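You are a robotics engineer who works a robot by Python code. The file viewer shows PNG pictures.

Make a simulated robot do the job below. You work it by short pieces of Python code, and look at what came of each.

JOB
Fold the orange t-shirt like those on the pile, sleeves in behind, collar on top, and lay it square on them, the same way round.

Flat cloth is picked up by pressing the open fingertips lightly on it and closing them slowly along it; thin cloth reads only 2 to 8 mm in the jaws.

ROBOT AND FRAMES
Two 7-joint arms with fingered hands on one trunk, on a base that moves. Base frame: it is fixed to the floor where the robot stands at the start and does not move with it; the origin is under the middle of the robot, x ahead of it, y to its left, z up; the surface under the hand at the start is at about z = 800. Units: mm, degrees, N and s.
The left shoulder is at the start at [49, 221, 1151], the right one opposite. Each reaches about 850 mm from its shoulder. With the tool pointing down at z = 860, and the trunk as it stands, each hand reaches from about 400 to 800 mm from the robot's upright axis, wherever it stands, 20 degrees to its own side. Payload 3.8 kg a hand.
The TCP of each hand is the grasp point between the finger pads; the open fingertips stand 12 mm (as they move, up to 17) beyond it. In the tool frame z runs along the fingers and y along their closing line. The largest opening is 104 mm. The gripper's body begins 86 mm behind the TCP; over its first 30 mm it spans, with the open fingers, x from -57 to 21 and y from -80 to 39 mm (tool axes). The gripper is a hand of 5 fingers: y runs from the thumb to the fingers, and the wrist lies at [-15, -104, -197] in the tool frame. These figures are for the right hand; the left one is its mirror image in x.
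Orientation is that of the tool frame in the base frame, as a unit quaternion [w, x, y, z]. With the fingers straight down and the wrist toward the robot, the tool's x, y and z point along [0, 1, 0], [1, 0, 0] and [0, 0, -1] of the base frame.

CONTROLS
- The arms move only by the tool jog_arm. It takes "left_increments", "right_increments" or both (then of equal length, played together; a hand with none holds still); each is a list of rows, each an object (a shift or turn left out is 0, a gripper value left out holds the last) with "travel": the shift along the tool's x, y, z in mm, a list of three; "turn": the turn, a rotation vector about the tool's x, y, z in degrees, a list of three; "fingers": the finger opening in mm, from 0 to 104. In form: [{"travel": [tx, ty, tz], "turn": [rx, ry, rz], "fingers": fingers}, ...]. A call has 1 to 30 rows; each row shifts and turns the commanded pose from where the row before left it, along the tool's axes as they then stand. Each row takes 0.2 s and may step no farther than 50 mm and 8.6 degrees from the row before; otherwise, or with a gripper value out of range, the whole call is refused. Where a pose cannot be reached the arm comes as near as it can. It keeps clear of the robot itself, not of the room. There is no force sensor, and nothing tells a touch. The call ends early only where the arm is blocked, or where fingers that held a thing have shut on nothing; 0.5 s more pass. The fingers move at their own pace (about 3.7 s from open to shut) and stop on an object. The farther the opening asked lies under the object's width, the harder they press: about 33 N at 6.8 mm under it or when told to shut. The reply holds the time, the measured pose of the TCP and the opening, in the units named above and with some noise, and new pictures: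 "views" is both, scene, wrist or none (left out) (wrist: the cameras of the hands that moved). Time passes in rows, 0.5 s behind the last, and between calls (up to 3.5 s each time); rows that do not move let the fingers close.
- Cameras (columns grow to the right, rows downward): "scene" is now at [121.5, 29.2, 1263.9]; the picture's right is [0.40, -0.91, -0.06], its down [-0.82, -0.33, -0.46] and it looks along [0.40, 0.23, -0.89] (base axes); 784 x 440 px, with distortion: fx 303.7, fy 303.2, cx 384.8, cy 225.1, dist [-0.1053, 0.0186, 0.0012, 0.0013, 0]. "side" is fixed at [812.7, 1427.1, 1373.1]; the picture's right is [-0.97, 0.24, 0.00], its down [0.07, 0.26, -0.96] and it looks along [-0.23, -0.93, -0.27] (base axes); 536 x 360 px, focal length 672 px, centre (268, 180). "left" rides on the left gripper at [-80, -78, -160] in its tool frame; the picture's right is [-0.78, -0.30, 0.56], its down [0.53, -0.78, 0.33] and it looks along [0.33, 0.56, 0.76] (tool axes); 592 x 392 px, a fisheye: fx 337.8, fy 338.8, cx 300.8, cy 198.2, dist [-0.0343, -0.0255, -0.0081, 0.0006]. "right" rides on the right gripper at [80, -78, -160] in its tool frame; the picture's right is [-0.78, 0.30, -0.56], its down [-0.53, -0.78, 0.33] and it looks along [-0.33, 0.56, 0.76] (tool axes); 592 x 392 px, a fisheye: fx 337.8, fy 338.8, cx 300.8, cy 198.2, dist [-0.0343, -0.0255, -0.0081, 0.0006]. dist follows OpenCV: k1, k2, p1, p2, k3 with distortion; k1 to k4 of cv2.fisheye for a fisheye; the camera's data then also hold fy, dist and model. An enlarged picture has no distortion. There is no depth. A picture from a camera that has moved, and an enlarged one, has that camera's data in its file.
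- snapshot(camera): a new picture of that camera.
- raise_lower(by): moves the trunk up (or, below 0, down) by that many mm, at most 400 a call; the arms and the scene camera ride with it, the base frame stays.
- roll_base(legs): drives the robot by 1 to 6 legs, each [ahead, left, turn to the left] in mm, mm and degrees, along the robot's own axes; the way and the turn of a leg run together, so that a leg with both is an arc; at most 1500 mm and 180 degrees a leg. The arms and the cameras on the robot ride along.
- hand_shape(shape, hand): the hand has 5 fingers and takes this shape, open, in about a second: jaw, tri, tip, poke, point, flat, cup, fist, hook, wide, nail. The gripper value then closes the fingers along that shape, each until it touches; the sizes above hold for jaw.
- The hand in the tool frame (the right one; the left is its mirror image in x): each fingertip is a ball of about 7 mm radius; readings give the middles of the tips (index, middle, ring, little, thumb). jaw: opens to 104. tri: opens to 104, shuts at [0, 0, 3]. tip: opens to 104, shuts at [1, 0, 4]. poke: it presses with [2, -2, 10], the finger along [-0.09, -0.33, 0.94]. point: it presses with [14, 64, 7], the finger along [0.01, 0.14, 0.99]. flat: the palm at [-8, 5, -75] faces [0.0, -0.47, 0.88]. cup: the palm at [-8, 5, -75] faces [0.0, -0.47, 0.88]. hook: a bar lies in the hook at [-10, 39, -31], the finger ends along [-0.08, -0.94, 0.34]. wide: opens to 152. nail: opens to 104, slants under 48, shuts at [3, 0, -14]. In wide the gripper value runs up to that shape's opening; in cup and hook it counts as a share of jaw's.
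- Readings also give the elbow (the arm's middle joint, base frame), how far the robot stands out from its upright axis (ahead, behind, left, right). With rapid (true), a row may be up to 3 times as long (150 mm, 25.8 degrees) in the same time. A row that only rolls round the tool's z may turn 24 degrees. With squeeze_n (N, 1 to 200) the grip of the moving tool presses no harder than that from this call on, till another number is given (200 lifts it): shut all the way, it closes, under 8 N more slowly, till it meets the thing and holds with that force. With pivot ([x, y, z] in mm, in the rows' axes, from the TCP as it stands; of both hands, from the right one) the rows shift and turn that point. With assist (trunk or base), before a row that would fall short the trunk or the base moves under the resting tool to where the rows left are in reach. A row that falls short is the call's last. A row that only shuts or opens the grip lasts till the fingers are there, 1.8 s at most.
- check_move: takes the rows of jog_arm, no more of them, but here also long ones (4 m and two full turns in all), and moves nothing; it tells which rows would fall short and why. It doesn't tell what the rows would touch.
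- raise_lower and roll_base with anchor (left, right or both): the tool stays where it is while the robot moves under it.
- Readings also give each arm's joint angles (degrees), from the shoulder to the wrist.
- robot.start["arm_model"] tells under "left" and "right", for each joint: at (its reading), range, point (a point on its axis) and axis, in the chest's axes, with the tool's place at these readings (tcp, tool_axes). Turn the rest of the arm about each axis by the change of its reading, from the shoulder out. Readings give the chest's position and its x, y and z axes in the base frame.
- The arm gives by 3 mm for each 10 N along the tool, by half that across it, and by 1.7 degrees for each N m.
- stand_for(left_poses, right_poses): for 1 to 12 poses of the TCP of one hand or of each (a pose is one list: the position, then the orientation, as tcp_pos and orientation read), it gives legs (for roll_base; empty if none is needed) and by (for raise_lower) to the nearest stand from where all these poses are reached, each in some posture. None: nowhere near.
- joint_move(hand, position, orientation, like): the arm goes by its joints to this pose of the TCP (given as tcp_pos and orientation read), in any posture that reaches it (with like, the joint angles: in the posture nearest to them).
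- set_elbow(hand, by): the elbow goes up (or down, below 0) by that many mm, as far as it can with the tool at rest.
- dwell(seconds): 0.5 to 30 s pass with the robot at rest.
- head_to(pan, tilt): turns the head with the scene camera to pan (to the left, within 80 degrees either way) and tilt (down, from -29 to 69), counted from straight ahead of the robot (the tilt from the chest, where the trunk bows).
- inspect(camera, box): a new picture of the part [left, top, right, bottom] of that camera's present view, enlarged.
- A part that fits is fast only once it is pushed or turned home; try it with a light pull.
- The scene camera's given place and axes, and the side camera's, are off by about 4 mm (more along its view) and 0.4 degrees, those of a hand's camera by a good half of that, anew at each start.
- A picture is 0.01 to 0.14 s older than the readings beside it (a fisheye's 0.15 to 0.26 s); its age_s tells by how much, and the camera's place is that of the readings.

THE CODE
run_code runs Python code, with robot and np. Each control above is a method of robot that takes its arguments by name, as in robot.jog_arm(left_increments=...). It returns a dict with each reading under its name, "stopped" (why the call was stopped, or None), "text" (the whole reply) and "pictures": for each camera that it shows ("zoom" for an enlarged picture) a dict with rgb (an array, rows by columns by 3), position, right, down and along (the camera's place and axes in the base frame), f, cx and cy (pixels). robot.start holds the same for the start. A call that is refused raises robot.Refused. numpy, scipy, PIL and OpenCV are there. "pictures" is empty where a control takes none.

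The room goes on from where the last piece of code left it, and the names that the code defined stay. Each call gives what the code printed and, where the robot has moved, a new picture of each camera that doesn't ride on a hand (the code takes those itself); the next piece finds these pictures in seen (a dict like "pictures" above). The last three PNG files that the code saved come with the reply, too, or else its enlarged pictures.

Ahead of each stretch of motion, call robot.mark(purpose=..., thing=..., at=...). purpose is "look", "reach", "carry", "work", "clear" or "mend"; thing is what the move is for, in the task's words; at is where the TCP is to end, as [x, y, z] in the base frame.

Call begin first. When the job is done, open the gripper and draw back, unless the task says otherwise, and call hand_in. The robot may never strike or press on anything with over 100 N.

Request:
begin()

```text
The code runs in /workdir/runs/start0.
clock: 0.0
left_tcp_pos: [541.3, 247.3, 1046.9]
left_orientation: [0.001, 0.708, 0.706, -0.002]
left_grip_width: 103.7
left_shape: jaw
left_fingertips: [[-5.6, 58.5, 3.3], [12.0, 59.1, 4.2], [28.3, 59.9, -0.2], [43.8, 57.2, -19.0], [0.0, -59.4, 2.1]]
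left_joint angles: [61.4, 48.2, -28.1, 111.0, 51.0, -98.4, 34.5]
left_elbow: [228.9, 430.0, 1050.0]
right_tcp_pos: [568.9, -138.9, 1053.5]
right_orientation: [-0.002, 0.708, 0.706, 0.002]
right_grip_width: 103.7
right_shape: jaw
right_fingertips: [[6.0, 58.9, 2.1], [-11.0, 58.3, 3.9], [-28.4, 58.2, 0.6], [-42.9, 57.0, -18.7], [0.4, -58.6, 2.1]]
right_joint angles: [79.0, 37.7, -50.1, 103.4, -130.3, 97.0, -132.1]
right_elbow: [286.9, -382.0, 1089.9]
trunk travel left (down, up): [-229.0, 227.0]
robot x, y, heading: [-0.5, 0.3, 0.2]
stands out: [640.0, 320.0, 510.0, 460.0]
chest position: [9.7, 0.0, 1156.3]
chest axes: [[0.9907, 0.0, -0.1364], [0.0, 1.0, 0.0], [0.1364, 0.0, 0.9907]]
head pan, tilt: [23.9, 55.6]
at 0 s; pictures: scene, side
```

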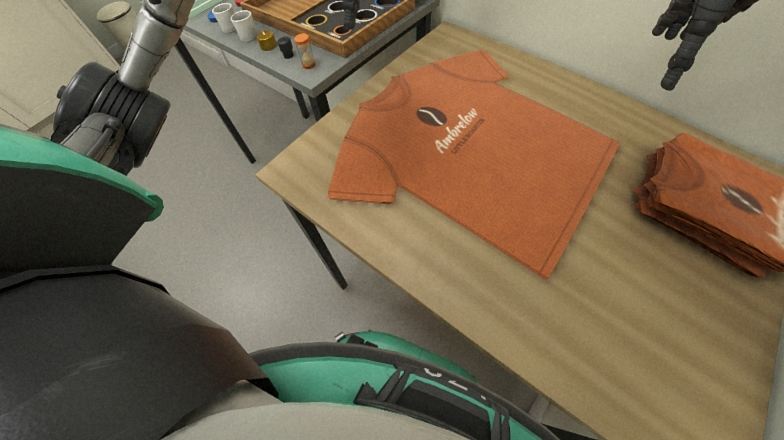

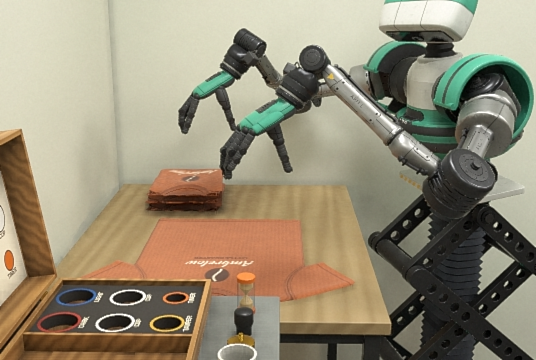

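```python
print(robot.start.keys())
print(robot.start['arm_model'])
for k,v in robot.start['pictures'].items():
    print(k,{a:b for a,b in v.items() if a!='rgb'})
from PIL import Image
r=robot.inspect(camera='scene',box=[300,20,660,300]); Image.fromarray(r['pictures']['zoom']['rgb']).save('a.png'); z1=r['pictures']['zoom']
r=robot.inspect(camera='scene',box=[604,110,784,300]); Image.fromarray(r['pictures']['zoom']['rgb']).save('b.png'); z2=r['pictures']['zoom']
r=robot.inspect(camera='side',box=[130,150,250,230]); Image.fromarray(r['pictures']['zoom']['rgb']).save('c.png'); z3=r['pictures']['zoom']
print({a:b for a,b in z3.items() if a!='rgb'}, z3['rgb'].shape)
```

```text
dict_keys(['stopped', 'text', 'clock', 'left_tcp_pos', 'left_orientation', 'left_grip_width', 'left_shape', 'left_fingertips', 'left_joint angles', 'left_elbow', 'right_tcp_pos', 'right_orientation', 'right_grip_width', 'right_shape', 'right_fingertips', 'right_joint angles', 'right_elbow', 'trunk travel left (down, up)', 'robot x, y, heading', 'stands out', 'chest position', 'chest axes', 'head pan, tilt', 'pictures', 'arm_model'])
{'left': {'at': [61.36, 48.25, -28.1, 110.98, 50.96, -98.41, 34.53], 'range': [[-66.0, 170.0], [-23.0, 147.0], [-147.0, 147.0], [2.0, 144.0], [-164.0, 164.0], [-115.0, 115.0], [-172.0, 172.0]], 'point': [[39.6, 152.0, 0.2], [39.6, 221.1, 0.2], [90.9, 286.4, -27.7], [232.0, 429.6, -75.0], [305.5, 388.2, -6.0], [411.1, 263.3, 145.6], [449.8, 263.0, 106.6]], 'axis': [[0.0, -1.0, 0.0], [0.479, 0.0, 0.8778], [-0.5845, -0.746, 0.319], [0.352, -0.5874, -0.7288], [-0.4733, 0.56, -0.68], [-0.4055, -0.8238, -0.3962], [-0.7044, 0.0053, 0.7098]], 'slides': [False, False, False, False, False, False, False], 'tcp': [541.2, 247.1, -35.6], 'tool_axes': [[0.0038, 1.0, -0.0037], [0.9908, -0.0033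, 0.1353], [0.1353, -0.0042, -0.9908]]}, 'right': {'at': [79.02, 37.69, -50.1, 103.36, -130.29, 96.96, -132.05], 'range': [[-66.0, 170.0], [-23.0, 147.0], [-147.0, 147.0], [2.0, 144.0], [-164.0, 164.0], [-115.0, 115.0], [-172.0, 172.0]], 'point': [[39.6, -152.1, 0.2], [39.6, -221.1, 0.2], [107.7, -274.7, -13.0], [283.7, -381.7, -27.7], [350.7, -318.4, 30.5], [437.1, -155.1, 155.5], [475.9, -154.9, 116.6]], 'axis': [[0.0, -1.0, 0.0], [-0.1902, 0.0, -0.9817], [0.7769, -0.6114, -0.1505], [-0.2391, -0.5076, 0.8277], [0.3873, 0.7318, 0.5607], [-0.5246, 0.6751, -0.5188], [0.7057, 0.0039, -0.7085]], 'slides': [False, False, False, False, False, False, False], 'tcp': [567.6, -139.0, -25.4], 'tool_axes': [[0.0023, 1.0, 0.0078], [0.9905, -0.0033, 0.1372], [0.1372, 0.0074, -0.9905]]}}
scene {'position': array([ 121.5,   29.2, 1263.9]), 'right': array([ 0.4012, -0.9143, -0.0552]), 'down': array([-0.8243, -0.3341, -0.4571]), 'along': array([ 0.3995,  0.2289, -0.8877]), 'f': 303.7, 'cx': 384.8, 'cy': 225.1, 'fy': 303.2, 'dist': array([-0.1053,  0.0186,  0.0012,  0.0013,  0.    ]), 'model': 'radial', 'age_s': 0.017}
right {'position': array([ 490.5,  -59.5, 1213.3]), 'right': array([ 0.2926, -0.7809,  0.5517]), 'down': array([-0.7782, -0.5298, -0.3371]), 'along': array([ 0.5555, -0.3308, -0.7628]), 'f': 337.8, 'cx': 300.8, 'cy': 198.2, 'fy': 338.8, 'dist': array([-0.0343, -0.0255, -0.0081,  0.0006]), 'model': 'fisheye', 'age_s': 0.218}
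left {'position': array([ 462.8,  168.3, 1206.4]), 'right': array([-0.2991, -0.7776, -0.5531]), 'down': array([-0.7751,  0.536 , -0.3344]), 'along': array([ 0.5564,  0.3286, -0.7631]), 'f': 337.8, 'cx': 300.8, 'cy': 198.2, 'fy': 338.8, 'dist': array([-0.0343, -0.0255, -0.0081,  0.0006]), 'model': 'fisheye', 'age_s': 0.216}
side {'position': array([ 812.7, 1427.1, 1373.1]), 'right': array([-0.9705,  0.241 ,  0.    ]), 'down': array([ 0.0656,  0.2642, -0.9622]), 'along': array([-0.2319, -0.9339, -0.2722]), 'f': 671.8, 'cx': 268.0, 'cy': 180.0, 'age_s': 0.037}
{'position': array([ 812.7, 1427.1, 1373.1]), 'right': array([-0.9705,  0.241 ,  0.    ]), 'down': array([ 0.0656,  0.2642, -0.9622]), 'along': array([-0.2319, -0.9339, -0.2722]), 'f': 3000.6, 'cx': 616.4, 'cy': 135.3, 'age_s': 0.037} (360, 536, 3)
at 0 s; pictures: a.png, b.png, c.png
```

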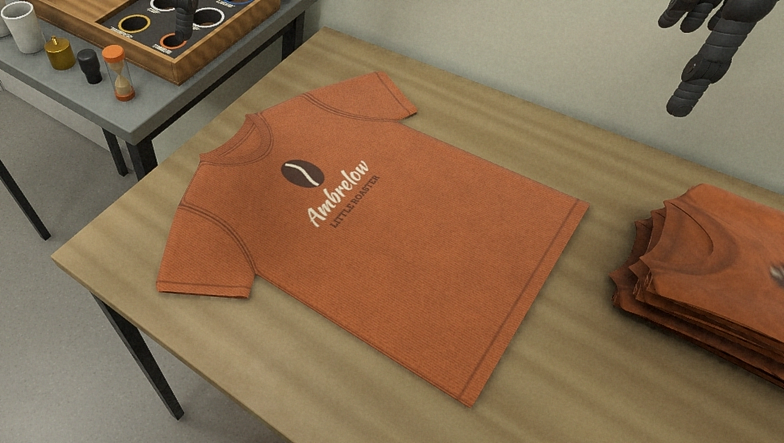

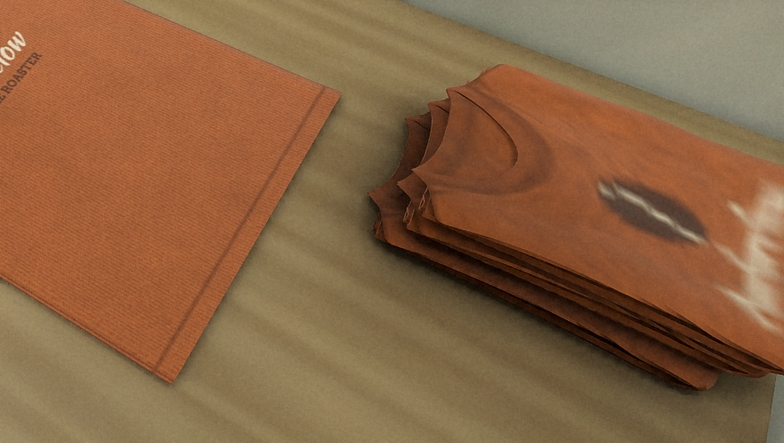

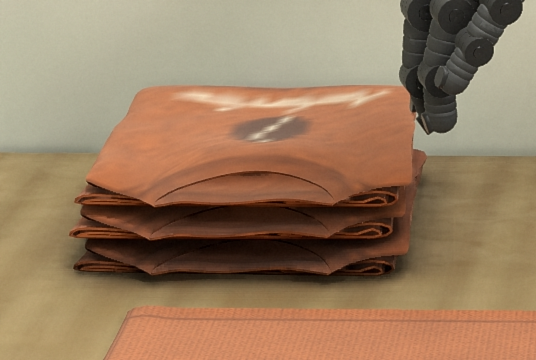

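```python
import cv2
S0=robot.start['pictures']['scene']; SD0=robot.start['pictures']['side']
robot.mark(purpose='look',thing='pile of t-shirts',at=[568.9,-138.9,1053.5])
r=robot.head_to(pan=0,tilt=50)
S1=r['pictures']['scene']
print({a:b for a,b in S1.items() if a!='rgb'})
L0=robot.snapshot(camera='left')['pictures']['left']; R0=robot.snapshot(camera='right')['pictures']['right']
Image.fromarray(L0['rgb']).save('a.png');Image.fromarray(R0['rgb']).save('b.png')
```

```text
{'position': array([1.3410e+02, 1.0000e-01, 1.2695e+03]), 'right': array([ 1.2e-03, -1.0e+00, -1.0e-04]), 'down': array([-0.8473, -0.0009, -0.5312]), 'along': array([ 5.312e-01,  7.000e-04, -8.473e-01]), 'f': 303.7, 'cx': 384.8, 'cy': 225.1, 'fy': 303.2, 'dist': array([-0.1053,  0.0186,  0.0012,  0.0013,  0.    ]), 'model': 'radial', 'age_s': 0.026}
at 1 s; pictures: scene, side, a.png, b.png
```

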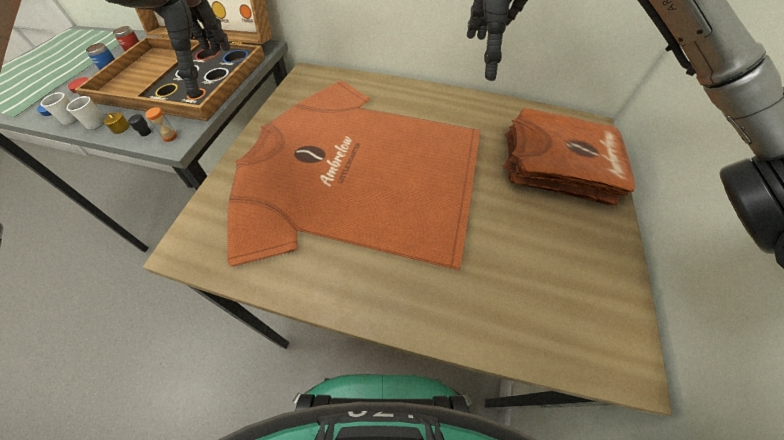

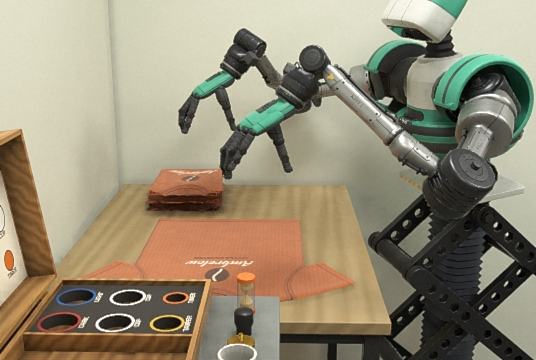

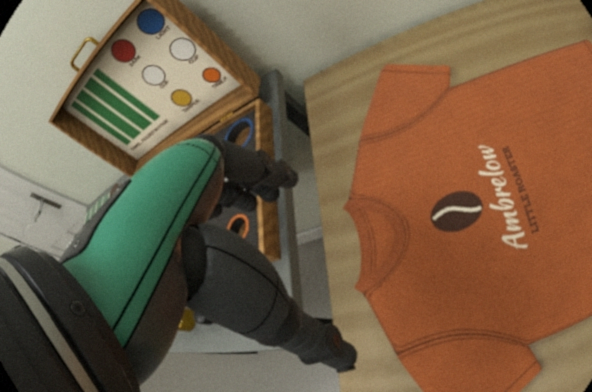

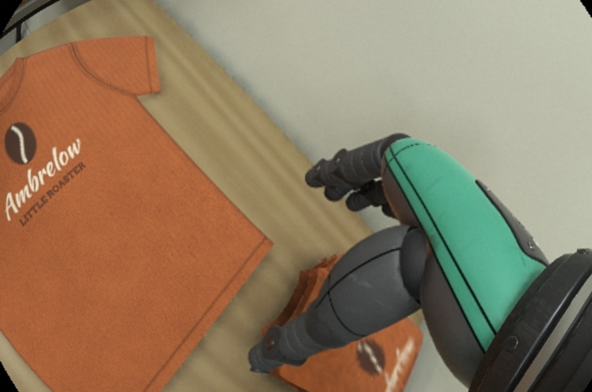

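```python
from PIL import ImageDraw
from scipy.spatial.transform import Rotation as Rot
def proj(c,P):
    P=np.asarray(P,float); d=P-c['position']
    x=d@c['right'];y=d@c['down'];z=d@c['along']
    m=c.get('model'); fy=c.get('fy',c['f'])
    if m=='fisheye':
        r=np.hypot(x,y); th=np.arctan2(r,z); k=c['dist']
        td=th*(1+k[0]*th**2+k[1]*th**4+k[2]*th**6+k[3]*th**8)
        u=td*x/(r+1e-9); v=td*y/(r+1e-9)
        u=np.where(th>1.2,1e3,u)
    else:
        u=x/z;v=y/z
        if m=='radial':
            k1,k2,p1,p2,k3=c['dist']; r2=u*u+v*v; g=1+k1*r2+k2*r2*r2+k3*r2**3
            u,v=u*g+2*p1*u*v+p2*(r2+2*u*u), v*g+p1*(r2+2*v*v)+2*p2*u*v
        u=np.where(z<=0,1e3,u)
    return np.stack([c['cx']+c['f']*u,c['cy']+fy*v],-1)
def ray(c,px):
    K=np.array([[c['f'],0,c['cx']],[0,c.get('fy',c['f']),c['cy']],[0,0,1.]])
    p=np.array([[px]],float); m=c.get('model')
    if m=='fisheye': q=cv2.fisheye.undistortPoints(p,K,np.array(c['dist'],float))[0,0]
    elif m=='radial': q=cv2.undistortPointsIter(p,K,np.array(c['dist'],float),None,None,(3,100,1e-9))[0,0]
    else: q=[(px[0]-c['cx'])/c['f'],(px[1]-c['cy'])/c['f']]
    d=q[0]*c['right']+q[1]*c['down']+c['along']; return d/np.linalg.norm(d)
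def hit(c,px,z=800):
    d=ray(c,px); return c['position']+d*(z-c['position'][2])/d[2]
def tri(*obs):
    A=np.zeros((3,3));b=np.zeros(3)
    for c,px in obs:
        d=ray(c,px);M=np.eye(3)-np.outer(d,d);A+=M;b+=M@c['position']
    p=np.linalg.solve(A,b)
    return p.round(1),[round(float(np.linalg.norm(np.cross(p-c['position'],ray(c,px)))),1) for c,px in obs]
def ortho(c,z=800,xr=(100,950),yr=(-650,500),s=1.0,grid=100,fn=None):
    xs=np.arange(xr[1],xr[0],-1/s); ys=np.arange(yr[1],yr[0],-1/s)
    X,Y=np.meshgrid(xs,ys,indexing='ij'); P=np.stack([X,Y,np.full_like(X,z)],-1)
    uv=proj(c,P).astype(np.float32)
    im=cv2.remap(c['rgb'],uv[...,0],uv[...,1],cv2.INTER_CUBIC)
    I=Image.fromarray(im);d=ImageDraw.Draw(I,'RGBA')
    if grid:
        for x in range(int(np.ceil(xr[0]/grid)*grid),xr[1],grid):
            d.line([(0,(xr[1]-x)*s),(I.width,(xr[1]-x)*s)],fill=(0,255,255,70)); d.text((2,(xr[1]-x)*s),str(x),fill=(0,0,255))
        for y in range(int(np.ceil(yr[0]/grid)*grid),yr[1],grid):
            d.line([((yr[1]-y)*s,0),((yr[1]-y)*s,I.height)],fill=(0,255,255,70)); d.text(((yr[1]-y)*s+2,2),str(y),fill=(0,0,255))
    if fn: I.save(fn)
    return I
ortho(S1,fn='a.png'); ortho(SD0,fn='b.png')
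```

```text
at 1 s; pictures: a.png, b.png
```

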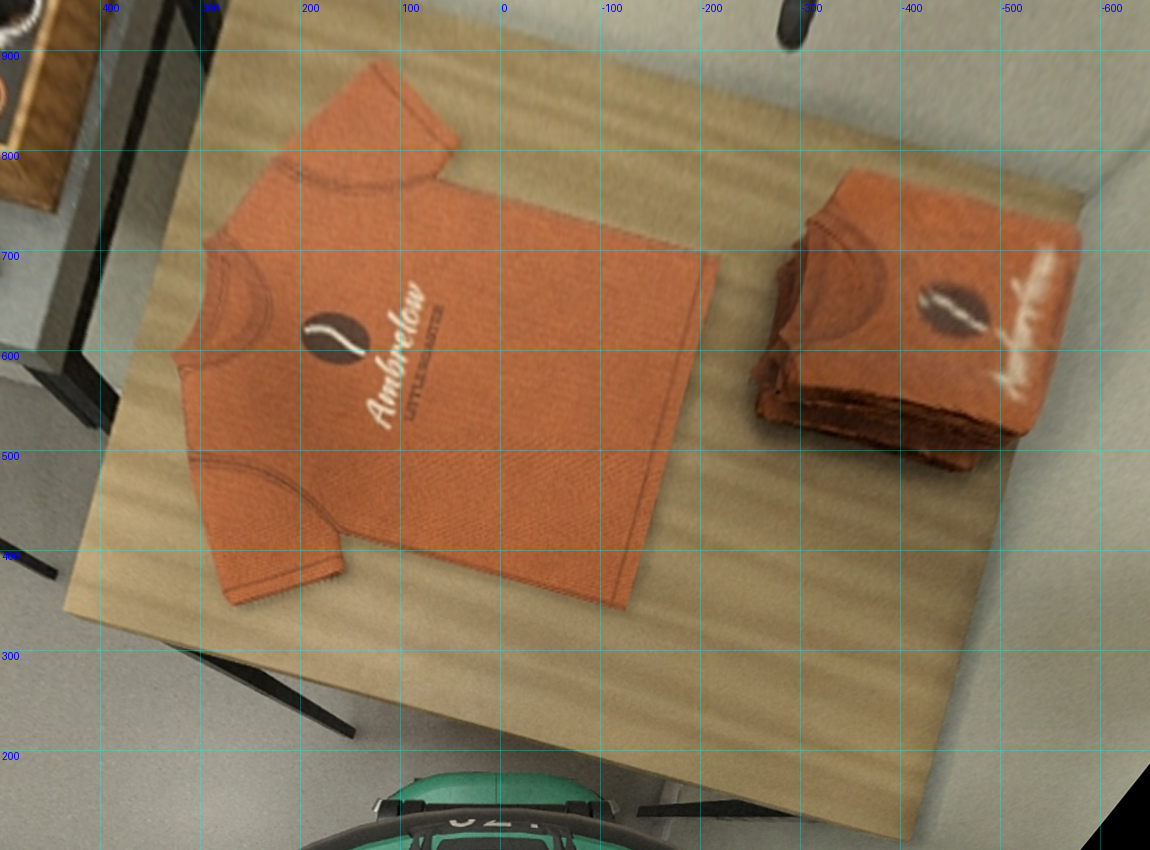

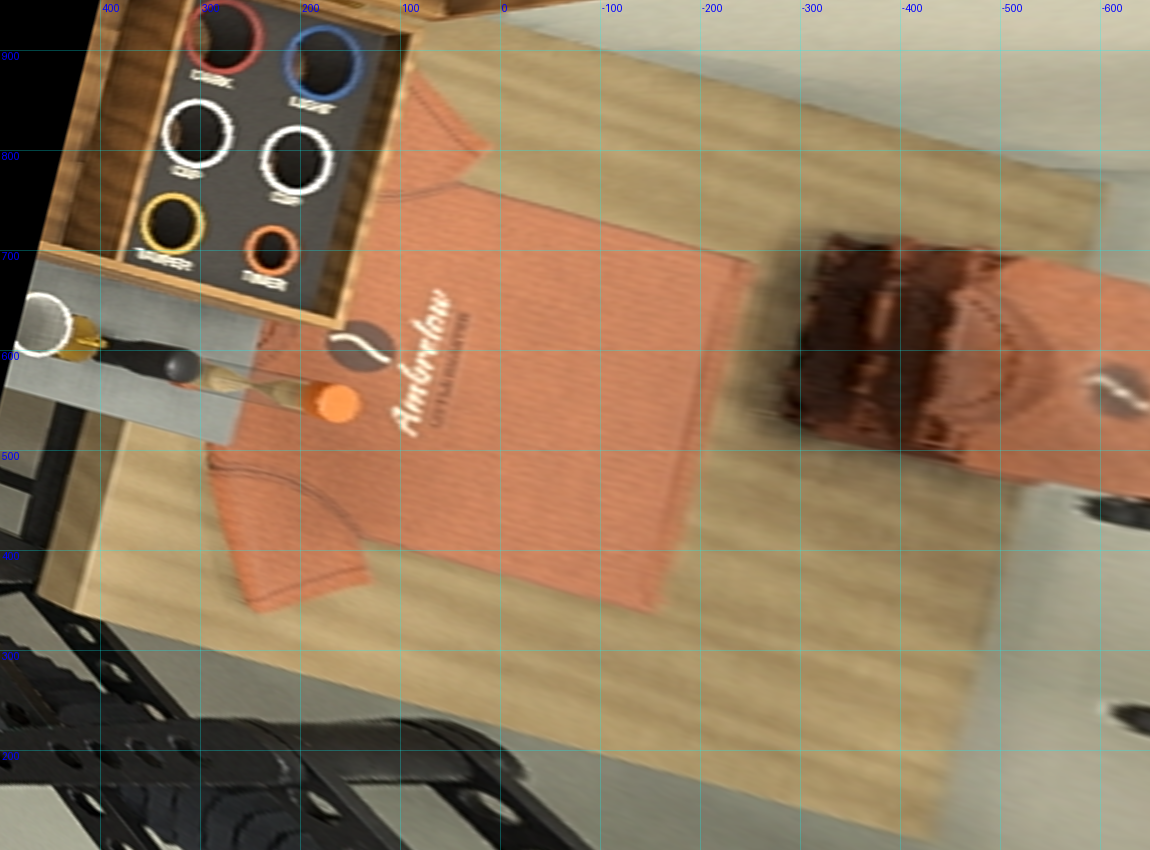

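```python
def zoom(cam,box,fn=None):
    z=robot.inspect(camera=cam,box=box)['pictures']['zoom']
    if fn: Image.fromarray(z['rgb']).save(fn)
    return z
zA=zoom('scene',[480,90,660,220],'a.png')
zB=zoom('side',[300,150,536,360],'b.png')
zC=zoom('scene',[520,0,784,440],'c.png')
for z in (zA,zB,zC): print(z['rgb'].shape,z['f'],z['cx'],z['cy'],z['along'])
```

```text
(443, 784, 3) 922.0 -218.2 459.0 [ 5.312e-01  7.000e-04 -8.473e-01]
(360, 536, 3) 1151.6 76.6 51.4 [-0.2319 -0.9339 -0.2722]
(443, 784, 3) 261.5 375.5 228.3 [ 5.312e-01  7.000e-04 -8.473e-01]
at 1 s; pictures: a.png, b.png, c.png
```

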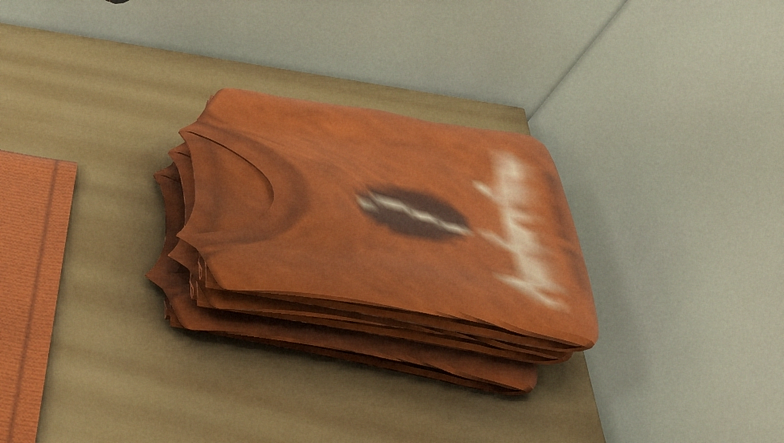

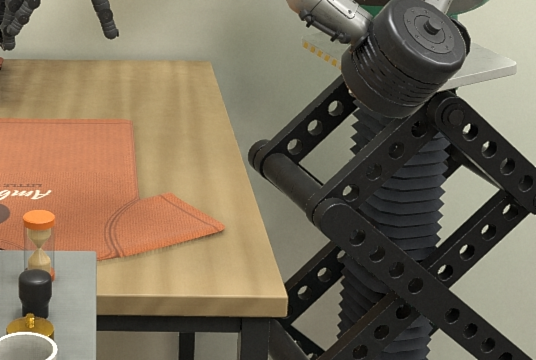

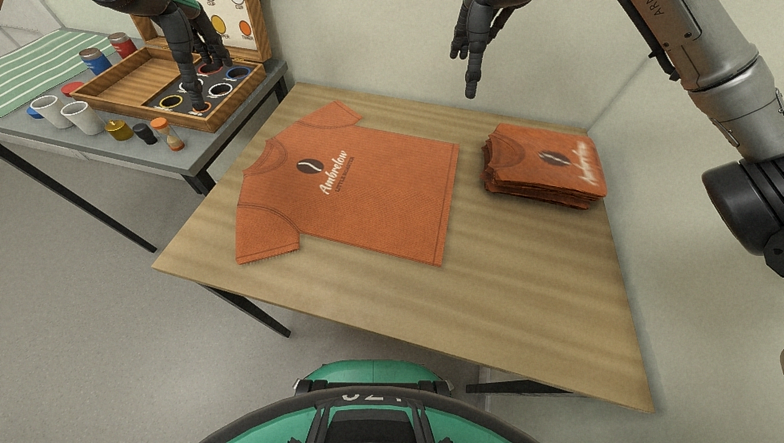

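```python
zs1=zoom('side',[80,100,200,220],'a.png')
zs2=zoom('side',[140,160,230,220],'b.png')
zc1=zoom('scene',[495,95,645,215],'c.png')
```

```text
at 1 s; pictures: a.png, b.png, c.png
```

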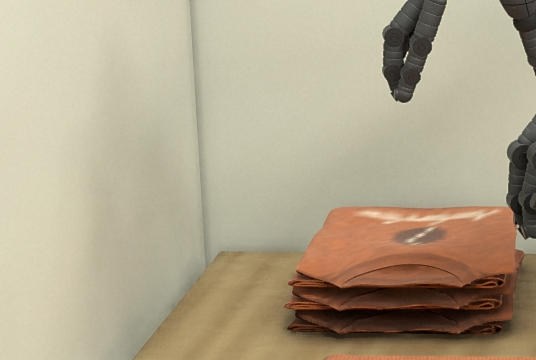

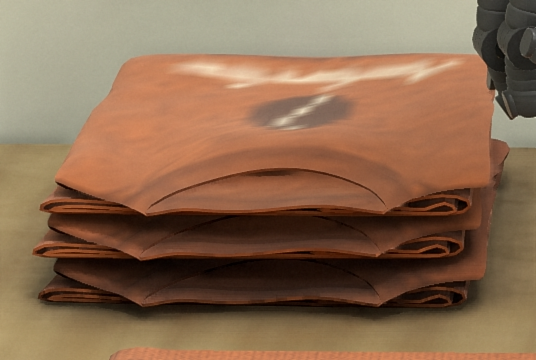

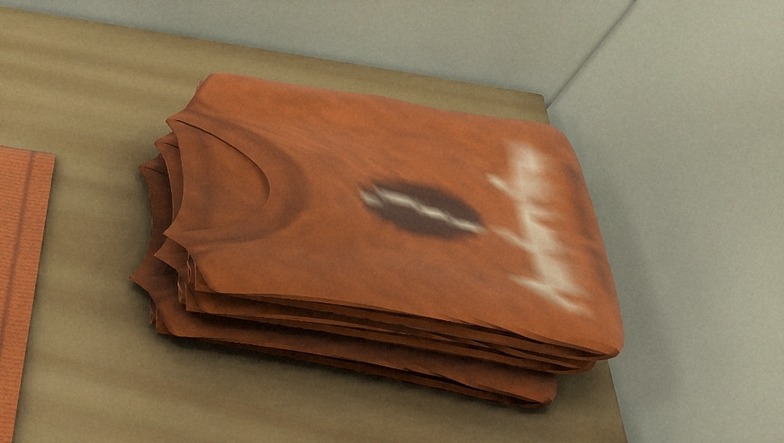

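```python
A=np.radians(-15.0)
U=np.array([np.cos(A),np.sin(A),0]);V=np.array([-np.sin(A),np.cos(A),0]);Z=np.array([0,0,1.])
TB=np.stack([U,V,Z],1)
def T(p): return (np.asarray(p,float)@TB).round(1)
def B(p): return TB@np.asarray(p,float)
def tt(name,*o):
    p,e=tri(*o); print(name,p,T(p),e)
tt('far collar tip top',(zs2,(146,215)),(zc1,(166,121)))
tt('near collar tip top',(zs2,(385,213)),(zc1,(163,234)))
tt('far collar tip mid',(zs2,(141,260)),(zc1,(154,142)))
tt('near collar tip mid',(zs2,(379,259)),(zc1,(154,254)))
tt('far collar tip bot',(zs2,(143,306)),(zc1,(138,167)))
tt('near collar tip bot',(zs2,(381,305)),(zc1,(130,278)))
tt('far shoulder top',(zs2,(55,181)),(zc1,(211,74)))
tt('near shoulder top',(zs2,(489,186)),(zc1,(212,291)))
tt('bean',(zs2,(301,112)),(zc1,(421,210)))
tt('far fold corner',(zs2,(130,57)),(zc1,(560,128)))
tt('near fold corner',(zs2,(490,58)),(zc1,(622,350)))
tt('table far right',(zs1,(219,252)),(zc1,(543,95)))
tt('table near right',(SD0,(346,185)),(S1,(671,415)))
tt('table near left',(zB,(287,296)),(S1,(143,267)))
tt('hem far',(SD0,(158.5,219.5)),(S1,(480,129)))
tt('hem near',(zB,(132,120)),(S1,(461,268)))
tt('sleeve near',(zB,(225,229)),(S1,(230,265)))
# wall corner: intersect two vertical planes
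def vline(c,px):
    d=ray(c,px); return c['position'][:2],d[:2]/np.linalg.norm(d[:2])
for pa,pb in [((207,262),(548,108)),((190,0),(634,2))]:
    p1,d1=vline(zs1,pa);p2,d2=vline(zc1,pb)
    t=np.linalg.solve(np.stack([d1,-d2],1),p2-p1); p=p1+t[0]*d1; print('wall corner',p,T([*p,0]))
# scissor front
for px,y in [((248,157),-110),((307,213),110)]:
    d=ray(zB,px); p=zB['position']+d*(y-zB['position'][1])/d[1]; print('scissor',p,T(p))
for n,px in dict(hemN=(461,268),hemF=(480,129),tl=(143,267),tr=(671,415)).items(): print(n,T(hit(S1,px)))
```

```text
far collar tip top [ 668.4 -276.   849.7] [717.1 -93.6 849.7] [3.0, 3.0]
near collar tip top [ 566.1 -250.2  851.3] [611.6 -95.2 851.3] [2.5, 2.5]
far collar tip mid [ 671.8 -275.9  829.8] [720.3 -92.6 829.8] [2.3, 2.3]
near collar tip mid [ 569.6 -252.7  830.3] [615.6 -96.7 830.3] [1.5, 1.5]
far collar tip bot [ 671.9 -272.5  809.3] [719.5 -89.3 809.3] [2.6, 2.6]
near collar tip bot [ 569.8 -245.3  810.6] [613.9 -89.5 810.6] [2.3, 2.3]
far shoulder top [ 705.1 -310.8  857.7] [ 761.5 -117.7  857.7] [3.2, 3.2]
near shoulder top [ 517.1 -264.1  856.3] [ 567.8 -121.3  856.3] [2.3, 2.3]
bean [ 582.3 -403.7  856. ] [ 666.9 -239.2  856. ] [3.4, 3.4]
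far fold corner [ 652.7 -514.5  858.3] [ 763.6 -328.   858.3] [3.9, 3.9]
near fold corner [ 477.8 -472.3  857.1] [ 583.8 -332.5  857.1] [4.7, 4.7]
table far right [ 763.7 -592.1  798.8] [ 890.9 -374.3  798.8] [4.3, 4.3]
table near right [ 111.2 -407.1  804.8] [ 212.8 -364.4  804.8] [3.3, 3.3]
table near left [339.1 431.6 803.7] [215.8 504.7 803.7] [1.4, 1.4]
hem far [ 691.3 -220.5  805.5] [724.8 -34.1 805.5] [2.2, 2.2]
hem near [ 340.8 -126.7  807.6] [362.  -34.2 807.6] [1.2, 1.2]
sleeve near [344.5 265.4 806.1] [264.1 345.5 806.1] [0.8, 0.8]
wall corner [ 777.62042838 -617.45571106] [ 910.9 -395.2    0. ]
wall corner [ 778.1816383  -617.73044938] [ 911.5 -395.3    0. ]
scissor [ 161.25537386 -110.          739.06685929] [184.2 -64.5 739.1]
scissor [165.70127198 110.         741.06297238] [131.6 149.1 741.1]
hemN [364.5 -35.  800. ]
hemF [728.3 -34.3 800. ]
tl [215.2 508.6 800. ]
tr [ 210.4 -367.1  800. ]
at 1 s; pictures: none, as the robot has not moved
```

```python
from scipy.optimize import least_squares
AM=robot.start['arm_model']
def fk(hand,q):
    m=AM[hand]; R=np.eye(3); t=np.zeros(3); pts=[]
    for i in range(7):
        p=np.array(m['point'][i]); a=np.array(m['axis'][i]); a=a/np.linalg.norm(a)
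        pts.append(R@p+t)
        Ri=Rot.from_rotvec(a*np.radians(q[i]-m['at'][i])).as_matrix()
        t=R@(p-Ri@p)+t; R=R@Ri
    return R@np.array(m['tcp'])+t, R@np.array(m['tool_axes']).T, np.array(pts)
def toolR(yaw=0,tilt=0,lean=0,tilt_u=0):
    # table frame. yaw about z; tilt>0: fingers point forward (along tool y); lean: about tool y; tilt_u>0: fingers toward -v
    R0=np.array([[0,1,0],[1,0,0],[0,0,-1.]]).T
    return Rot.from_euler('x',-tilt_u,degrees=True).as_matrix()@Rot.from_euler('z',yaw,degrees=True).as_matrix()@Rot.from_euler('y',-tilt,degrees=True).as_matrix()@Rot.from_euler('x',lean,degrees=True).as_matrix()@R0
def chest(st):
    u,v,h,z,cx,bow=st
    Rz=Rot.from_euler('z',h,degrees=True).as_matrix()
    return np.array([u,v,0])+Rz@np.array([cx,0,z]), Rz@Rot.from_euler('y',bow,degrees=True).as_matrix()
def ik(hand,st,p,R,q0=None,w=0.02):
    c,C=chest(st); pc=C.T@(np.array(p)-c); Rc=C.T@R
    m=AM[hand]; q0=np.array(m['at'] if q0 is None else q0,float); rg=np.array(m['range'])
    def f(q):
        a,b,_=fk(hand,q); return np.r_[a-pc,5*np.degrees(Rot.from_matrix(b@Rc.T).as_rotvec()),w*(q-q0)]
    s=least_squares(f,np.clip(q0,rg[:,0]+3,rg[:,1]-3),bounds=(rg[:,0]+2,rg[:,1]-2))
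    a,b,pts=fk(hand,s.x); W=pts@C.T+c
    return s.x,np.linalg.norm(s.fun[:6]),W[3],W[5]
np.set_printoptions(suppress=True,precision=1,linewidth=160)
def show(hand,st,seq):
    q=None
    for p,R in seq:
        q,e,el,wr=ik(hand,st,p,R,q); print(hand,p,'err %.1f'%e,'q',q.round(0),'elbow',el.round(0),'wrist',wr.round(0))
st=(0,215,0,1156,10,7.8)
for hand,v in (('left',420),('right',-10)):
    show(hand,st,[((447,v,900),toolR()),((447,v,815),toolR()),((460,v,1000),toolR(0,15)),((470,v,1180),toolR(0,35)),((650,v,980),toolR(0,30)),((480,v,830),toolR(0,30))])
print()
for st in [(0,215,0,1156,10,7.8),(0,350,-20,1156,10,7.8),(0,420,-30,1156,10,7.8)]:
    print(st)
    show('left',st,[((625,225,900),toolR(-45)),((625,225,820),toolR(-80))])
    show('right',st,[((475,225,900),toolR(-30)),((475,225,820),toolR(-60))])
for st in [(0,0,-30,1156,10,7.8),(0,-50,-30,1156,10,7.8),(10,-50,-20,1156,10,7.8)]:
    print(st)
    show('left',st,[((745,-100,1090),toolR(-60,25)),((745,-325,880),toolR(-70,25))])
    show('right',st,[((590,-100,1090),toolR(-50,25)),((590,-325,880),toolR(-60,25))])
print('other table',[T(x[0]) for x in [tri((S1,(183,164)),(SD0,(280,297))),tri((S1,(154,113)),(SD0,(246,276))),tri((S1,(207,107)),(SD0,(211,280)))]])
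```

```text
left (447, 420, 900) err 0.0 q [ 33.  60. -32. 134.  38. -84.  53.] elbow [ 139.  681. 1017.] wrist [ 343.  435. 1097.]
left (447, 420, 815) err 0.0 q [ 24.  59. -38. 128.  26. -73.  55.] elbow [119. 677. 998.] wrist [ 343.  435. 1012.]
left (460, 420, 1000) err 0.9 q [ 37.  63. -24. 142.  37. -85.  55.] elbow [ 143.  691. 1039.] wrist [ 309.  435. 1164.]
left (470, 420, 1180) err 2.0 q [ 61.  58. -19. 142.  40. -93.  51.] elbow [ 198.  677. 1073.] wrist [ 273.  435. 1283.]
left (650, 420, 980) err 0.0 q [ 49.  44. -38. 108.  15. -60.  47.] elbow [213. 627. 998.] wrist [ 461.  435. 1099.]
left (480, 420, 830) err 0.0 q [ 11.  62. -40. 130. -19. -55.  79.] elbow [ 81. 684. 997.] wrist [291. 435. 949.]
right (447, -10, 900) err 0.0 q [  57.   75.  -58.  134. -134.   71. -119.] elbow [ 136. -281. 1097.] wrist [ 343.  -25. 1097.]
right (447, -10, 815) err 0.0 q [  49.   72.  -65.  128. -148.   63. -114.] elbow [ 136. -275. 1070.] wrist [ 343.  -25. 1012.]
right (460, -10, 1000) err 0.2 q [  62.   81.  -51.  142. -136.   71. -115.] elbow [ 117. -290. 1125.] wrist [ 308.  -25. 1164.]
right (470, -10, 1180) err 1.4 q [  78.   78.  -38.  142. -130.   77. -119.] elbow [ 129. -288. 1146.] wrist [ 273.  -25. 1283.]
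right (650, -10, 980) err 0.0 q [  63.   56.  -56.  107. -160.   54. -121.] elbow [ 210. -234. 1058.] wrist [ 461.  -25. 1099.]
right (480, -10, 830) err 39.0 q [ -14.   22.    4.  129. -162.   40. -170.] elbow [ -22. -119.  889.] wrist [297. -69. 955.]

(0, 215, 0, 1156, 10, 7.8)
left (625, 225, 900) err 0.0 q [ 65.  15. -46.  74.  52. -72.  -6.] elbow [ 301.  492. 1011.] wrist [ 562.  309. 1097.]
left (625, 225, 820) err 0.0 q [ 67.   5. -41.  44.  68. -74. -61.] elbow [ 312.  442. 1020.] wrist [ 622.  330. 1017.]
right (475, 225, 900) err 0.0 q [  76.   16.  -78.  104. -146.  113.  -76.] elbow [ 320.  -56. 1048.] wrist [ 377.  264. 1097.]
right (475, 225, 820) err 0.0 q [  79.    6.  -92.   85. -133.  113.  -44.] elbow [ 327.   -9. 1055.] wrist [ 410.  308. 1017.]
(0, 350, -20, 1156, 10, 7.8)
left (625, 225, 900) err 0.0 q [ 61.  26. -44.  84.  44. -73.  13.] elbow [ 375.  564. 1004.] wrist [ 562.  309. 1097.]
left (625, 225, 820) err 0.0 q [ 59.  20. -40.  64.  65. -69. -40.] elbow [369. 540. 992.] wrist [ 622.  330. 1017.]
right (475, 225, 900) err 0.0 q [  68.   13.  -71.  103. -155.  104. -100.] elbow [ 199.   -1. 1016.] wrist [ 377.  264. 1097.]
right (475, 225, 820) err 0.0 q [  63.    3.  -75.   86. -162.  112.  -74.] elbow [204.  52. 989.] wrist [ 410.  308. 1017.]
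(0, 420, -30, 1156, 10, 7.8)
left (625, 225, 900) err 0.0 q [ 60.  30. -43.  85.  41. -74.  20.] elbow [ 408.  586. 1006.] wrist [ 562.  309. 1097.]
left (625, 225, 820) err 0.0 q [ 57.  25. -39.  67.  63. -66. -32.] elbow [398. 571. 990.] wrist [ 622.  330. 1017.]
right (475, 225, 900) err 0.0 q [  70.   12.  -70.   98. -153.   95. -109.] elbow [ 143.   45. 1022.] wrist [ 377.  264. 1097.]
right (475, 225, 820) err 0.0 q [  64.    2.  -76.   82. -162.  104.  -83.] elbow [158.  97. 996.] wrist [ 410.  308. 1017.]
(0, 0, -30, 1156, 10, 7.8)
left (745, -100, 1090) err 0.0 q [ 67.  37. -18.  74.  67. -68. -22.] elbow [ 427.  204. 1052.] wrist [ 669.   62. 1225.]
left (745, -325, 880) err 20.5 q [ 80.   1. -17.  11.  72. -39. -68.] elbow [ 399.   20. 1087.] wrist [ 676. -144. 1016.]
right (590, -100, 1090) err 19.8 q [ 110.  -21.  -90.   60. -140.   99.  -86.] elbow [ 220. -230. 1207.] wrist [ 447.    9. 1224.]
right (590, -325, 880) err 0.0 q [  91.   -4. -106.   57. -150.   84.  -75.] elbow [ 204. -317. 1107.] wrist [ 488. -178. 1015.]
(0, -50, -30, 1156, 10, 7.8)
left (745, -100, 1090) err 0.0 q [ 63.  42. -12.  77.  71. -71. -25.] elbow [ 420.  181. 1046.] wrist [ 669.   62. 1225.]
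left (745, -325, 880) err 0.4 q [ 78.   5. -14.  14.  72. -45. -70.] elbow [ 409.   -8. 1080.] wrist [ 698. -152. 1015.]
right (590, -100, 1090) err 49.5 q [ 111.  -21.  -90.   65. -138.   99.  -82.] elbow [ 219. -279. 1212.] wrist [ 424.  -22. 1223.]
right (590, -325, 880) err 0.0 q [  91.  -10. -107.   54. -148.   87.  -73.] elbow [ 214. -336. 1108.] wrist [ 488. -178. 1015.]
(10, -50, -20, 1156, 10, 7.8)
left (745, -100, 1090) err 0.0 q [ 72.  28. -21.  68.  69. -69. -28.] elbow [ 409.  178. 1060.] wrist [ 669.   62. 1225.]
left (745, -325, 880) err 25.6 q [ 80.  -6. -19.  11.  73. -41. -70.] elbow [ 385.    7. 1088.] wrist [ 670. -143. 1017.]
right (590, -100, 1090) err 1.1 q [ 109.  -21.  -89.   57. -141.  108.  -84.] elbow [ 267. -238. 1203.] wrist [ 463.   26. 1225.]
right (590, -325, 880) err 0.0 q [  91.    8. -104.   73. -150.   96.  -68.] elbow [ 250. -385. 1109.] wrist [ 488. -178. 1015.]
other table [array([413.6, 519. , 858.5]), array([468.9, 587.7, 928. ]), array([535.6, 526.3, 895.5])]
at 1 s; pictures: none, as the robot has not moved
```

```python
def quat(Rt):
    q=Rot.from_matrix(TB@Rt).as_quat(); return [q[3],q[0],q[1],q[2]]
def pose(p,Rt): return [float(x) for x in [*B(p),*quat(Rt)]]
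for ly,lt in [(-90,0),(-90,25),(-70,25),(-55,30),(-45,35)]:
    r=robot.stand_for(left_poses=[pose((735,-325,880),toolR(ly,lt))],right_poses=[pose((597,-325,880),toolR(-60,20))])
    print(ly,lt,r if not isinstance(r,dict) else r['text'])
for d in (760,800,840,880,920):
    r=robot.check_move(left_increments=[{'travel':[0,d-541,170]}]); print(d,r['text'])
ortho(S0,z=150,xr=(-300,600),yr=(-600,600),s=0.7,fn='a.png');ortho(S1,z=150,xr=(-300,600),yr=(-600,600),s=0.7,fn='b.png')
```

```text
-90 0 legs: [[75.0, -75.0, 0.0], [0.0, 0.0, -60.0]]
by: -100.0
-90 25 legs: [[75.0, -75.0, 0.0], [0.0, 0.0, -60.0]]
by: -100.0
-70 25 legs: [[75.0, -75.0, 0.0], [0.0, 0.0, -60.0]]
by: -100.0
-55 30 legs: [[75.0, -75.0, 0.0], [0.0, 0.0, -30.0]]
by: -100.0
-45 35 legs: [[75.0, -75.0, 0.0], [0.0, 0.0, -30.0]]
by: -100.0
760 every row is in reach
left fingertips at the last pose, as now bent (base frame): [[818.0, 239.0, 874.0], [819.0, 256.0, 873.0], [820.0, 273.0, 877.0], [817.0, 289.0, 896.0], [701.0, 246.0, 875.0]]
800 left hand would fall short: row 1 (row 1: the arm is stretched; short by 33.0 mm and 0.0 degrees; the last pose is in reach with the trunk moved by -100.0 mm; with assist the robot looks for a place from which the rows are in reach)
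left fingertips at the last pose, as now bent (base frame): [[858.0, 239.0, 874.0], [859.0, 256.0, 873.0], [860.0, 273.0, 877.0], [857.0, 288.0, 896.0], [741.0, 246.0, 875.0]]
840 left hand would fall short: row 1 (row 1: the arm is stretched; short by 77.0 mm and 0.0 degrees; the last pose is in reach with the trunk moved by -200.0 mm; with assist the robot looks for a place from which the rows are in reach)
left fingertips at the last pose, as now bent (base frame): [[898.0, 239.0, 874.0], [899.0, 256.0, 873.0], [900.0, 273.0, 877.0], [897.0, 288.0, 896.0], [781.0, 246.0, 875.0]]
880 left hand would fall short: row 1 (row 1: the arm is stretched; short by 118.0 mm and 0.0 degrees; no clear posture reaches the last pose from here; it does with the base 100.0 mm ahead and 0.0 to the left and the trunk moved by -150.0; with assist the robot looks for a place from which the rows are in reach)
left fingertips at the last pose, as now bent (base frame): [[938.0, 239.0, 874.0], [939.0, 256.0, 873.0], [940.0, 273.0, 877.0], [937.0, 288.0, 896.0], [821.0, 245.0, 875.0]]
920 left hand would fall short: row 1 (row 1: the arm is stretched; short by 159.0 mm and 0.0 degrees; no clear posture reaches the last pose from here; it does with the base 200.0 mm ahead and 0.0 to the left; with assist the robot looks for a place from which the rows are in reach)
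left fingertips at the last pose, as now bent (base frame): [[978.0, 239.0, 874.0], [979.0, 256.0, 873.0], [980.0, 273.0, 877.0], [977.0, 288.0, 896.0], [861.0, 245.0, 875.0]]
at 1 s; pictures: scene, side, a.png, b.png
```

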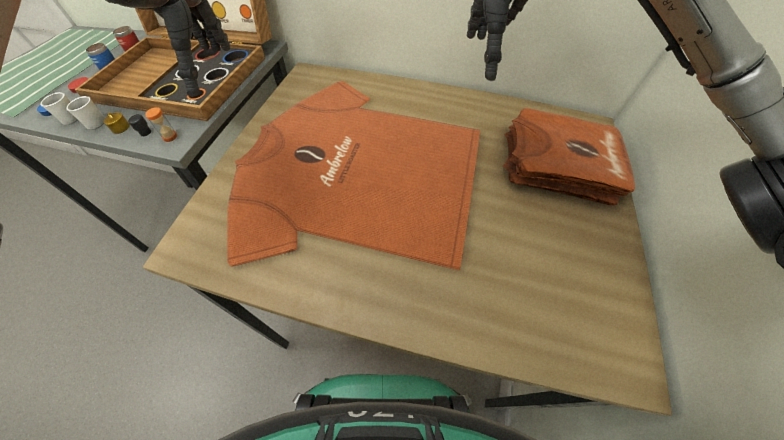

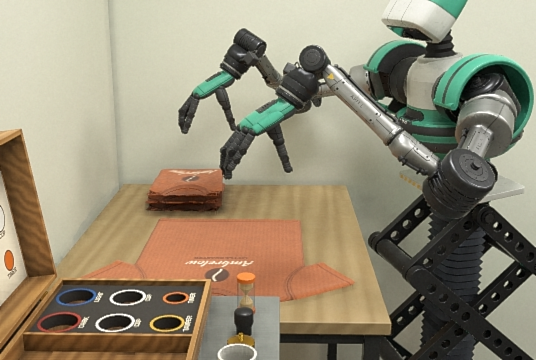

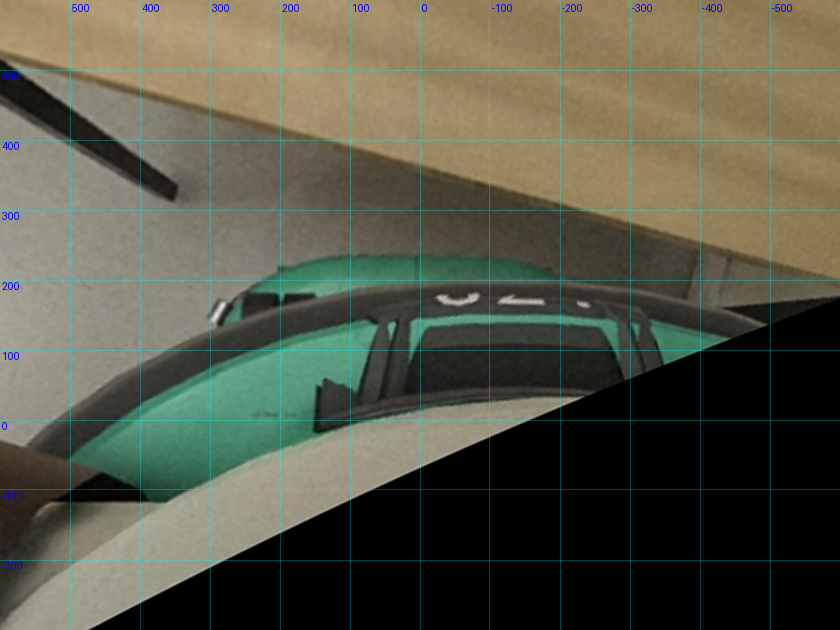

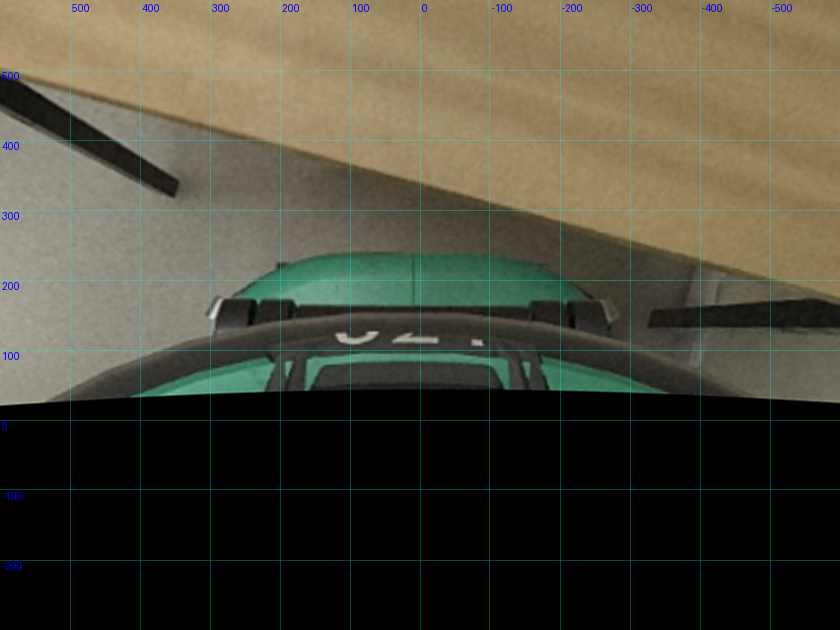

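```python
def Rq(q): return Rot.from_quat([q[1],q[2],q[3],q[0]]).as_matrix()
def meas(r,h): return TB.T@np.array(r[h+'_tcp_pos']), TB.T@Rq(r[h+'_orientation'])
CMD={}
def sync(n=4):
    rs=[robot.snapshot(camera='side') for _ in range(n)]
    for h in ('left','right'):
        ms=[meas(r,h) for r in rs]
        CMD[h]=(np.mean([m[0] for m in ms],0),Rot.from_matrix([m[1] for m in ms]).mean().as_matrix())
    return rs[-1]
def status(r):
    print('t',r['clock'],'stopped',r['stopped'])
    for h in ('left','right'):
        p,R=meas(r,h); s=''
        if h in CMD: s='dev %s %.1fdeg'%((p-CMD[h][0]).round(1),np.degrees(Rot.from_matrix(R@CMD[h][1].T).magnitude()))
        print(h,p.round(1),s,'grip',r[h+'_grip_width'],'elbow',T(r[h+'_elbow']),'q',r[h+'_joint angles'])
    x=r['robot x, y, heading']; print('base',T([x[0],x[1],0])[:2],round(x[2]+15,1),'chest',T(r['chest position']),np.round(np.degrees(np.arcsin(-r['chest axes'][0][2])),1))
robot.mark(purpose='reach',thing='orange t-shirt',at=[float(x) for x in B((511,462,1047))])
r=robot.roll_base(legs=[[-2,217,-15.2]])
status(r); print(r['text'])
S2=r['pictures']['scene']
def orthoT(c,z=803,ur=(180,920),vr=(-420,540),s=1.1,grid=50,fn=None):
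    c2=dict(c)
    for k in ('position','right','down','along'): c2[k]=TB.T@c[k]
    return ortho(c2,z,ur,vr,s,grid,fn)
orthoT(S2,fn='a.png')
```

```text
t 3.2 stopped None
left [ 511.4  458.8 1047.7]  grip 103.7 elbow [ 200.   644.8 1051. ] q [61.4, 48.2, -28.1, 111.0, 51.0, -98.4, 34.5]
right [ 537.9   72.9 1053.6]  grip 103.7 elbow [ 255.9 -166.4 1090. ] q [79.1, 37.7, -50.1, 103.3, -130.3, 97.0, -132.1]
base [-31.2 215.6] -0.2 chest [ -21.1  213.6 1156.4] 7.8
clock: 3.2
left_tcp_pos: [612.7, 310.8, 1047.7]
left_orientation: [0.0, 0.795, 0.606, -0.001]
left_grip_width: 103.7
left_shape: jaw
left_fingertips: [[-5.6, 58.5, 3.3], [12.0, 59.1, 4.2], [28.3, 59.9, -0.2], [43.8, 57.2, -19.0], [0.0, -59.4, 2.1]]
left_joint angles: [61.4, 48.2, -28.1, 111.0, 51.0, -98.4, 34.5]
left_elbow: [360.1, 571.1, 1051.0]
right_tcp_pos: [538.4, -68.8, 1053.6]
right_orientation: [-0.003, 0.795, 0.606, 0.004]
right_grip_width: 103.7
right_shape: jaw
right_fingertips: [[6.0, 58.9, 2.1], [-11.0, 58.3, 3.9], [-28.4, 58.2, 0.6], [-42.9, 57.0, -18.7], [0.4, -58.6, 2.1]]
right_joint angles: [79.1, 37.7, -50.1, 103.3, -130.3, 97.0, -132.1]
right_elbow: [204.1, -227.0, 1090.0]
trunk travel left (down, up): [-229.0, 227.0]
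robot x, y, heading: [25.7, 216.3, -15.2]
stands out: [640.0, 340.0, 510.0, 460.0]
chest position: [34.9, 211.8, 1156.4]
chest axes: [[0.9562, -0.2591, -0.136], [0.2618, 0.9651, 0.0019], [0.1307, -0.0375, 0.9907]]
head pan, tilt: [0.1, 50.1]
at 3 s; pictures: scene, side, a.png
```

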